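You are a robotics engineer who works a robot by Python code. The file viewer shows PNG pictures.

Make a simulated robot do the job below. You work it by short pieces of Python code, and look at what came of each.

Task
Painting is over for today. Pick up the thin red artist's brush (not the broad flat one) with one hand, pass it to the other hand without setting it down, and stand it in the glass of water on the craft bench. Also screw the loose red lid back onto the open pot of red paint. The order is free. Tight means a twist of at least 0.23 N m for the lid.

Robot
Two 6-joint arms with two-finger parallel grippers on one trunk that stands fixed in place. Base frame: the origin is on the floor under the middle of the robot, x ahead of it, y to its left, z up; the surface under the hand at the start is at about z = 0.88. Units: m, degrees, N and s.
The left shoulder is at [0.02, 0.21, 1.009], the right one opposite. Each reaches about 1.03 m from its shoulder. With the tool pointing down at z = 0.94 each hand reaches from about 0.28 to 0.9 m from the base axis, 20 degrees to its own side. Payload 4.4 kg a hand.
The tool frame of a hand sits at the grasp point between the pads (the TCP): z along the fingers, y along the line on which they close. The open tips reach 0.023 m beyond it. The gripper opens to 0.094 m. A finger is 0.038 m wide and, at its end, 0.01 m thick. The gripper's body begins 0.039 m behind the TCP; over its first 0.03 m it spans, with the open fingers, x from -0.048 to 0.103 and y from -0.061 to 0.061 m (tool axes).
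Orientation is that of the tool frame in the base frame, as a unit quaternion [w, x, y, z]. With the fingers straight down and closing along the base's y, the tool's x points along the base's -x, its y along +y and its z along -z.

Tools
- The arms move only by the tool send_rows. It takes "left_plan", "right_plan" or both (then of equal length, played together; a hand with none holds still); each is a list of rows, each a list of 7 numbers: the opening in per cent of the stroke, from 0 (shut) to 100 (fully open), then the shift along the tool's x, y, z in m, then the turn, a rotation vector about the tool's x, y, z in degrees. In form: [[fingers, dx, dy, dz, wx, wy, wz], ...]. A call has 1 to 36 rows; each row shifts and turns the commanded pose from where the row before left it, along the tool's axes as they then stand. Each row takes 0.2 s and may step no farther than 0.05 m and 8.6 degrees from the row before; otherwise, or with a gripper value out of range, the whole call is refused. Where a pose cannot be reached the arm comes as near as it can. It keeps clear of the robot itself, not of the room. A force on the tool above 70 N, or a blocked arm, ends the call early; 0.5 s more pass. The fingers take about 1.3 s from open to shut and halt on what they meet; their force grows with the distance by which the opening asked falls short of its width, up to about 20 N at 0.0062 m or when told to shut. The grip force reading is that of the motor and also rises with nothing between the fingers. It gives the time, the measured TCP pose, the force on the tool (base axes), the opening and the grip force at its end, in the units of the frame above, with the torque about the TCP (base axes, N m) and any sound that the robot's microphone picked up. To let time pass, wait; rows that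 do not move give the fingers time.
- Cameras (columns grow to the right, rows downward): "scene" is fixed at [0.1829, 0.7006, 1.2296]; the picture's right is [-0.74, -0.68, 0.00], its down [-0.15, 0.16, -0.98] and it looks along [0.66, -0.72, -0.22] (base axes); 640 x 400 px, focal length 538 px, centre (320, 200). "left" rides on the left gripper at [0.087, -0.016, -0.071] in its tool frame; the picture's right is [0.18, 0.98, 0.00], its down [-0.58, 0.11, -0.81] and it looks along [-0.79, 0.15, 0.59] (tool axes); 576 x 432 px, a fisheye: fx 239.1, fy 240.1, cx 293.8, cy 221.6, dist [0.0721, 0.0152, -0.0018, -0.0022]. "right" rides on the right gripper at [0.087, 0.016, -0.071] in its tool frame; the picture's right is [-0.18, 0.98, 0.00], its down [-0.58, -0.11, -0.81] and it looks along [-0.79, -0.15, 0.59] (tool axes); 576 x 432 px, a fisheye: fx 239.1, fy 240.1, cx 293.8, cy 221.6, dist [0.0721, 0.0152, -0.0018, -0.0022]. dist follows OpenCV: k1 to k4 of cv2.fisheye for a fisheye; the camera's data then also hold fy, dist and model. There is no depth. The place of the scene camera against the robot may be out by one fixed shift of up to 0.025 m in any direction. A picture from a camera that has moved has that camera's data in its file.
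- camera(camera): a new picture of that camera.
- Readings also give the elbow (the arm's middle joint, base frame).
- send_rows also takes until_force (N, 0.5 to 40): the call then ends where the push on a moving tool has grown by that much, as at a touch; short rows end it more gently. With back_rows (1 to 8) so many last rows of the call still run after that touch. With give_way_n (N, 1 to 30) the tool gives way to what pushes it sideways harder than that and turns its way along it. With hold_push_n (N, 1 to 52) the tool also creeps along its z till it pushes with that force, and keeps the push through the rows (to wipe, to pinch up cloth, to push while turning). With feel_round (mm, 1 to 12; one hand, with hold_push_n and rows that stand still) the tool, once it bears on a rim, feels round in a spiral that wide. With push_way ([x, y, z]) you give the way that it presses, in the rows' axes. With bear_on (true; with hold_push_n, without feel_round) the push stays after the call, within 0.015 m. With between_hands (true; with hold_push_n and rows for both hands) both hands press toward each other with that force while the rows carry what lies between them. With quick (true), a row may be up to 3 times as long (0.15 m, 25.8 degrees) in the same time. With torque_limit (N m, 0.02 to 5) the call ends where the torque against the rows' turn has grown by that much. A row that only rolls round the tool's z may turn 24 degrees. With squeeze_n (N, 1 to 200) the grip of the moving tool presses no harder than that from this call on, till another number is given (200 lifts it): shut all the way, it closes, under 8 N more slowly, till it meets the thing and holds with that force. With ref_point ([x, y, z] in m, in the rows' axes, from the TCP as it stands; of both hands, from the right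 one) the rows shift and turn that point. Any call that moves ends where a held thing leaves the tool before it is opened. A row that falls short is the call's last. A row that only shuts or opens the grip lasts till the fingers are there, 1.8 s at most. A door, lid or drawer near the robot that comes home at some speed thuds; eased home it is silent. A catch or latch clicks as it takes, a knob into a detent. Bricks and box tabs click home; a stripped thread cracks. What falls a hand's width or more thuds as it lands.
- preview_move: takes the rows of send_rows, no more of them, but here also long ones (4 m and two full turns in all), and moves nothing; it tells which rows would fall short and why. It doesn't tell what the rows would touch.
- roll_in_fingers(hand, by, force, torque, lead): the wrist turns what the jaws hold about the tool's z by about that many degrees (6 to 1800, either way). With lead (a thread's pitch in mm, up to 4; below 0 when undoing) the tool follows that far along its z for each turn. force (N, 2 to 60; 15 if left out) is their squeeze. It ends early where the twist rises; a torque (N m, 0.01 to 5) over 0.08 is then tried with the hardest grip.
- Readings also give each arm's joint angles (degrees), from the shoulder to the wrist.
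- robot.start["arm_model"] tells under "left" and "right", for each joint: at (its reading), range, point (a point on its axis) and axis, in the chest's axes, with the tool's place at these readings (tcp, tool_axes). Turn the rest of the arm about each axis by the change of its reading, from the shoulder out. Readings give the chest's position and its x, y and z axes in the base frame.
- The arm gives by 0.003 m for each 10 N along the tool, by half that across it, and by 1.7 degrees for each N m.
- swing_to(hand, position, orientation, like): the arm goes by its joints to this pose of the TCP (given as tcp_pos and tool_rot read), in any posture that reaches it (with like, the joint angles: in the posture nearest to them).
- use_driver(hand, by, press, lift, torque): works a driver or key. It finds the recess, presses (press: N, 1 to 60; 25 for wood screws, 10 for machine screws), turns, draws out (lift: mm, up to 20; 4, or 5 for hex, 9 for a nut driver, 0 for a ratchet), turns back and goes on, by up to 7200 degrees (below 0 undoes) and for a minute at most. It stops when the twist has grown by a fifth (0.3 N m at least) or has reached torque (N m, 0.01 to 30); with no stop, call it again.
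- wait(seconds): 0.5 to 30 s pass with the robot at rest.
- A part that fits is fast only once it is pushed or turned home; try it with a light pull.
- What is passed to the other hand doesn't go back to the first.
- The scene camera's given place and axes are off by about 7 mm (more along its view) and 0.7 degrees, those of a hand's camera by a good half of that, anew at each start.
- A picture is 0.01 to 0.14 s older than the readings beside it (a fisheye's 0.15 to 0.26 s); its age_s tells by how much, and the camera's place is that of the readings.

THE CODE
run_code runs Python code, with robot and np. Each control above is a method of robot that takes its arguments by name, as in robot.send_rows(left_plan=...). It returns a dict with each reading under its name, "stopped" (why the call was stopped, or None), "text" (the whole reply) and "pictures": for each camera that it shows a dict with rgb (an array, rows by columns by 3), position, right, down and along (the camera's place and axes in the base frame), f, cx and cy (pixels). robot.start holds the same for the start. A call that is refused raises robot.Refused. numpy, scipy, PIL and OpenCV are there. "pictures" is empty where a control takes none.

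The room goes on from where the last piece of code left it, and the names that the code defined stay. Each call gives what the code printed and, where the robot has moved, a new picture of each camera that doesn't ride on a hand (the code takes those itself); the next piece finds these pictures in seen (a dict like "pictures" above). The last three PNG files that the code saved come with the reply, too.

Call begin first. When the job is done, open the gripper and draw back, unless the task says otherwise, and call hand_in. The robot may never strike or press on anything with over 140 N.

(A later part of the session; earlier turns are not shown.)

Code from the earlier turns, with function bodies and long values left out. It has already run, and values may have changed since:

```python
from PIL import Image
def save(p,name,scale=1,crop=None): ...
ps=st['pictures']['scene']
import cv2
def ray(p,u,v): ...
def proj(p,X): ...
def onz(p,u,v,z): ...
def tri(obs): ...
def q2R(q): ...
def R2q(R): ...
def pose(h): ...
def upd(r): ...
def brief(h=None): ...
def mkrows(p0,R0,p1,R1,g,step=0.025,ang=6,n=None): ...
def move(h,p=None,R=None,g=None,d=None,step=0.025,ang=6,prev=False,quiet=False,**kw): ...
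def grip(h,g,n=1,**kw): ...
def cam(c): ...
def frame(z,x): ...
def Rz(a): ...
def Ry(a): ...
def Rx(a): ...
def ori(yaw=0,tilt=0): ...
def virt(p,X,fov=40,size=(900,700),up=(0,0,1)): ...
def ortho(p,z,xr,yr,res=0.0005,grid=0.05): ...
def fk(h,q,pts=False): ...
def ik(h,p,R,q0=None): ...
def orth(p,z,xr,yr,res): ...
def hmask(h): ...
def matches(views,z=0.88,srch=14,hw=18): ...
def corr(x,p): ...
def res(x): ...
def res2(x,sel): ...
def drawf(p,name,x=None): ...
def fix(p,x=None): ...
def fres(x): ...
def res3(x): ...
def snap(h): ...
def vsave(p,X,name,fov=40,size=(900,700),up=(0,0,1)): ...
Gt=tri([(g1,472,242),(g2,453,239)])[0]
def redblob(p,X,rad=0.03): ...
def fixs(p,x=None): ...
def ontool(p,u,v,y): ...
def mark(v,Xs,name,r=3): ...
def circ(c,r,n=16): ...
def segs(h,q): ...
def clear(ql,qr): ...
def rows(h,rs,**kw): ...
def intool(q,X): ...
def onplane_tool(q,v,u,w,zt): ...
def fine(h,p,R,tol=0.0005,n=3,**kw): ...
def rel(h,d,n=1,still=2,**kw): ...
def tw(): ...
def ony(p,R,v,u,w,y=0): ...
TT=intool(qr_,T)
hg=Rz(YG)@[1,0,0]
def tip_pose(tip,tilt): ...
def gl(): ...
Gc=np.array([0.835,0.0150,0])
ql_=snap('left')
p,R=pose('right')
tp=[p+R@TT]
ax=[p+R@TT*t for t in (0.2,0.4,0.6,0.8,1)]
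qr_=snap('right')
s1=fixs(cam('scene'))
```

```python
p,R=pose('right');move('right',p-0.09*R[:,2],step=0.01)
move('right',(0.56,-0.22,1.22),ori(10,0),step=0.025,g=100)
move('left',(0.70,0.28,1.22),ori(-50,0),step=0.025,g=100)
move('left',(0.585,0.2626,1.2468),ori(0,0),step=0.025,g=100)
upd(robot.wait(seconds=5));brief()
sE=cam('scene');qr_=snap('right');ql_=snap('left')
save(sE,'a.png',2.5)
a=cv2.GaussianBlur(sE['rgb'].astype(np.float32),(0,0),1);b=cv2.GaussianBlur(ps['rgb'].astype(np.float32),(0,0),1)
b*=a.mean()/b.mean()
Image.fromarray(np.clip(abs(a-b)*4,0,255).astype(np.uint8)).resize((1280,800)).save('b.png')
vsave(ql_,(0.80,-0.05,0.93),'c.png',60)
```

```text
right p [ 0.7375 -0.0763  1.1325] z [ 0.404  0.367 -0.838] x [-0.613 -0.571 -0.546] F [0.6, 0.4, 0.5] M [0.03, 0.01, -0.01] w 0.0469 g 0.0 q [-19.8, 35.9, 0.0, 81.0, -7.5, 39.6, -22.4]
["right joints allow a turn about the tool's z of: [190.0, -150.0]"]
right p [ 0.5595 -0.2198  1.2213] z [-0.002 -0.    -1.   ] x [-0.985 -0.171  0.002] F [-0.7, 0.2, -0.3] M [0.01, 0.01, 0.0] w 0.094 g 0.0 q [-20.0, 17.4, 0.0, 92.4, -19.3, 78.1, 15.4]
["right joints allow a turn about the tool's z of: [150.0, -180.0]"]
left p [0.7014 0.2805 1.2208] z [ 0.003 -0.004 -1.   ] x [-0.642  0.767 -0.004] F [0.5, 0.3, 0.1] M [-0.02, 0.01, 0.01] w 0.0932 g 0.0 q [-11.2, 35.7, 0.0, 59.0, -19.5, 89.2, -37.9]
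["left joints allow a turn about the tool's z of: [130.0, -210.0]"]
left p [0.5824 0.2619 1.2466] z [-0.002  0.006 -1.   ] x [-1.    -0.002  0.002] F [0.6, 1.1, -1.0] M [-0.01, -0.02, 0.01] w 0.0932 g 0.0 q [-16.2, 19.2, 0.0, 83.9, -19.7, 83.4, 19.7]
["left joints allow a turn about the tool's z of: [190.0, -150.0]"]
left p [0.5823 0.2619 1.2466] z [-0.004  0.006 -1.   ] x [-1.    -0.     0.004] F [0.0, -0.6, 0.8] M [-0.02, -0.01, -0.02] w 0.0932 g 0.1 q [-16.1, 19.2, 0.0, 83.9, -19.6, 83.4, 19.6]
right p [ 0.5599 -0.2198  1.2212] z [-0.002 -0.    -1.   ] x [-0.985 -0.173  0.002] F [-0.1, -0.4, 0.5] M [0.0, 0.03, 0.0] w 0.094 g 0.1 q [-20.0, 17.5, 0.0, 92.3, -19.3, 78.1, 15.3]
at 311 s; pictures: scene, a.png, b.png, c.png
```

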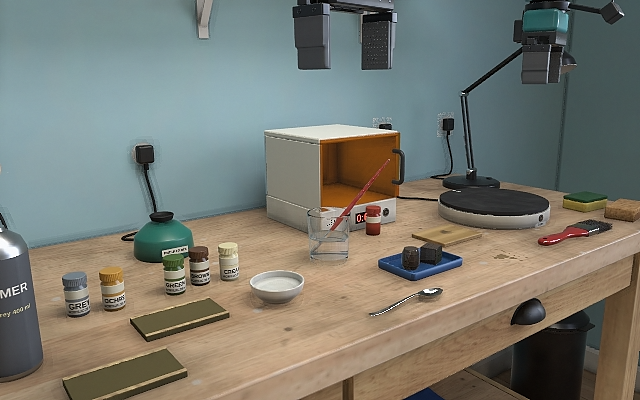

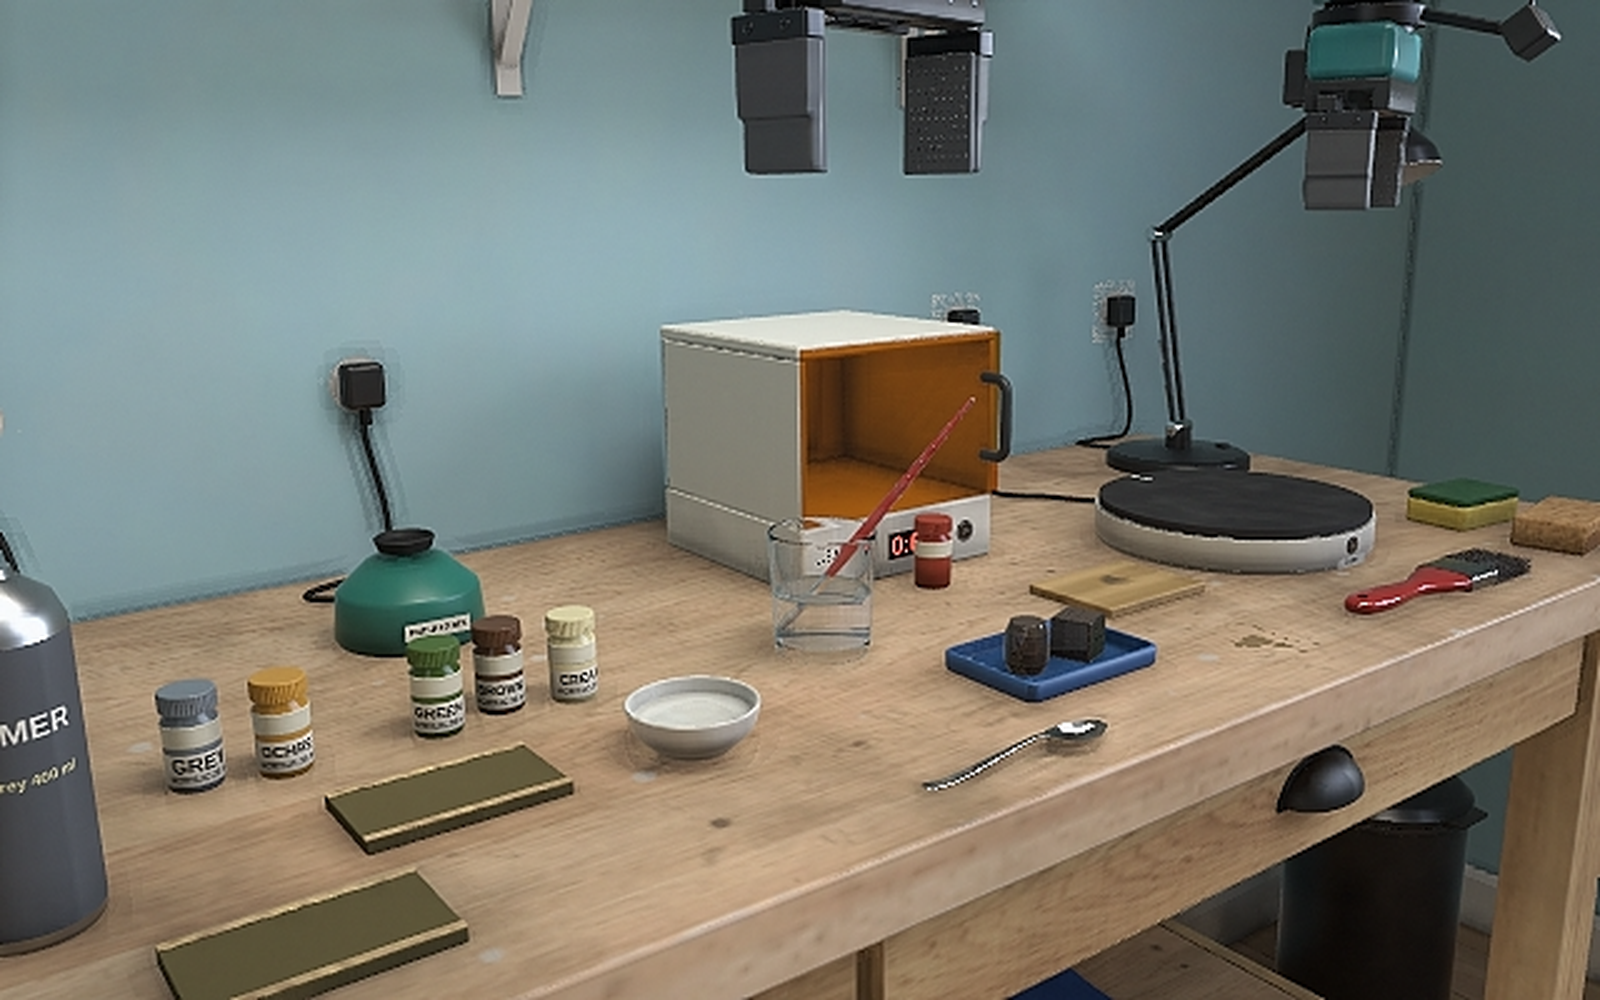

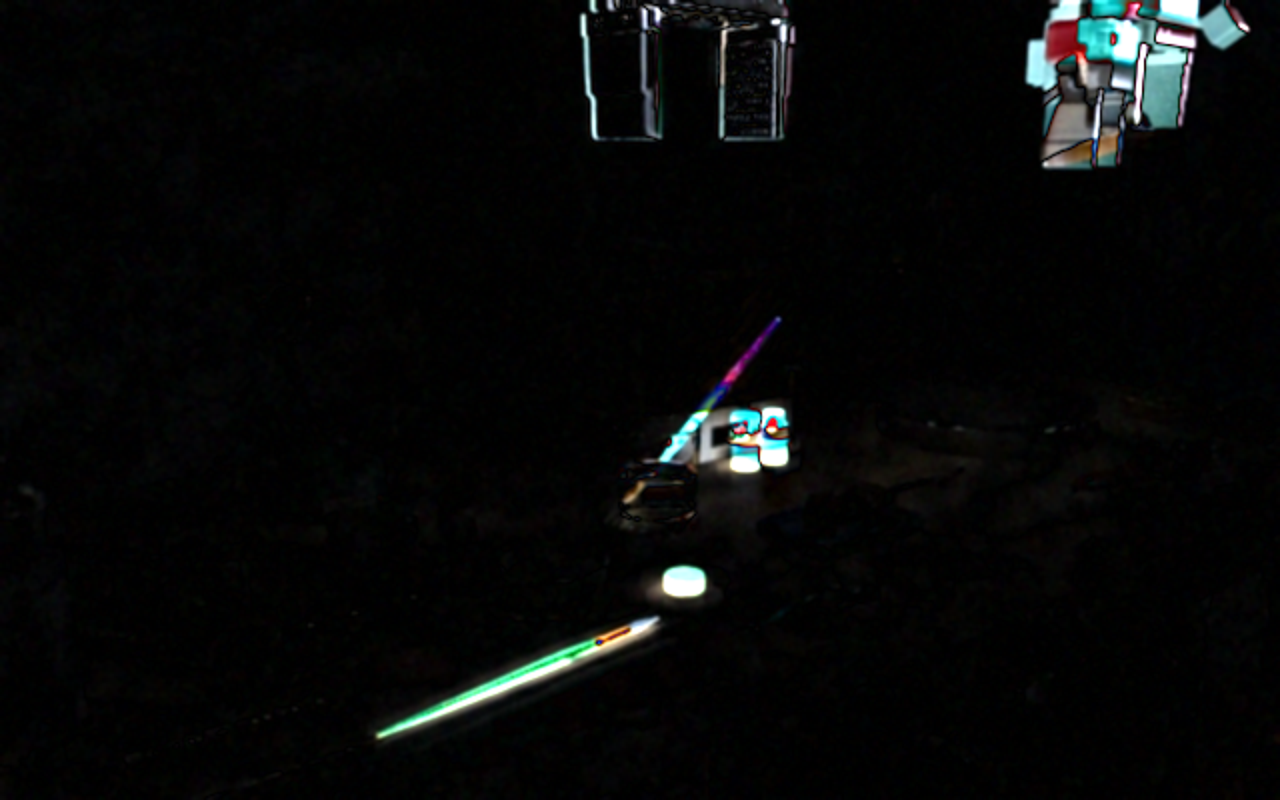

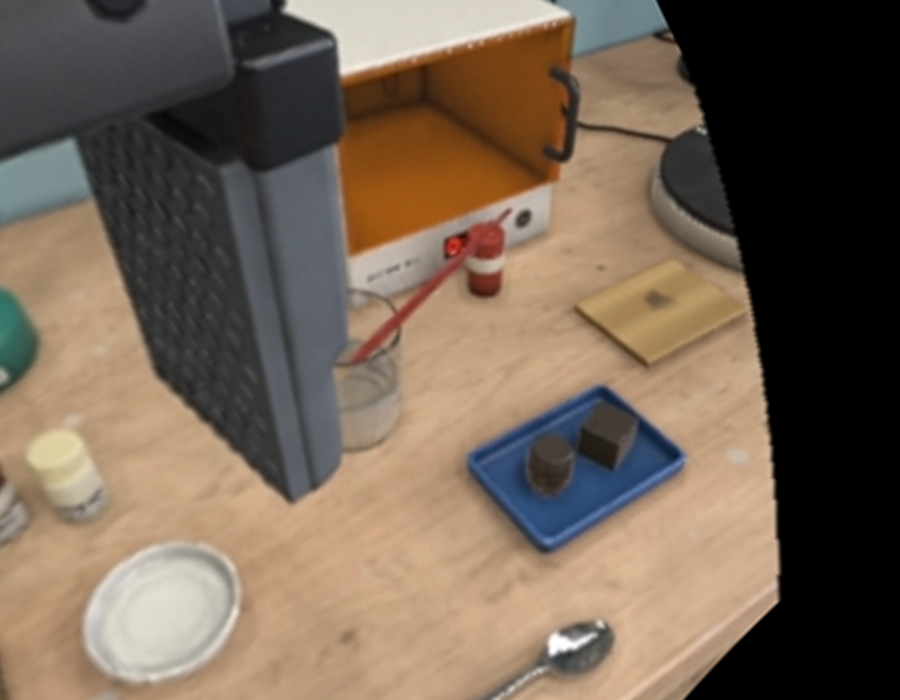

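Request:
hand_in()

```text
Handed in.
```

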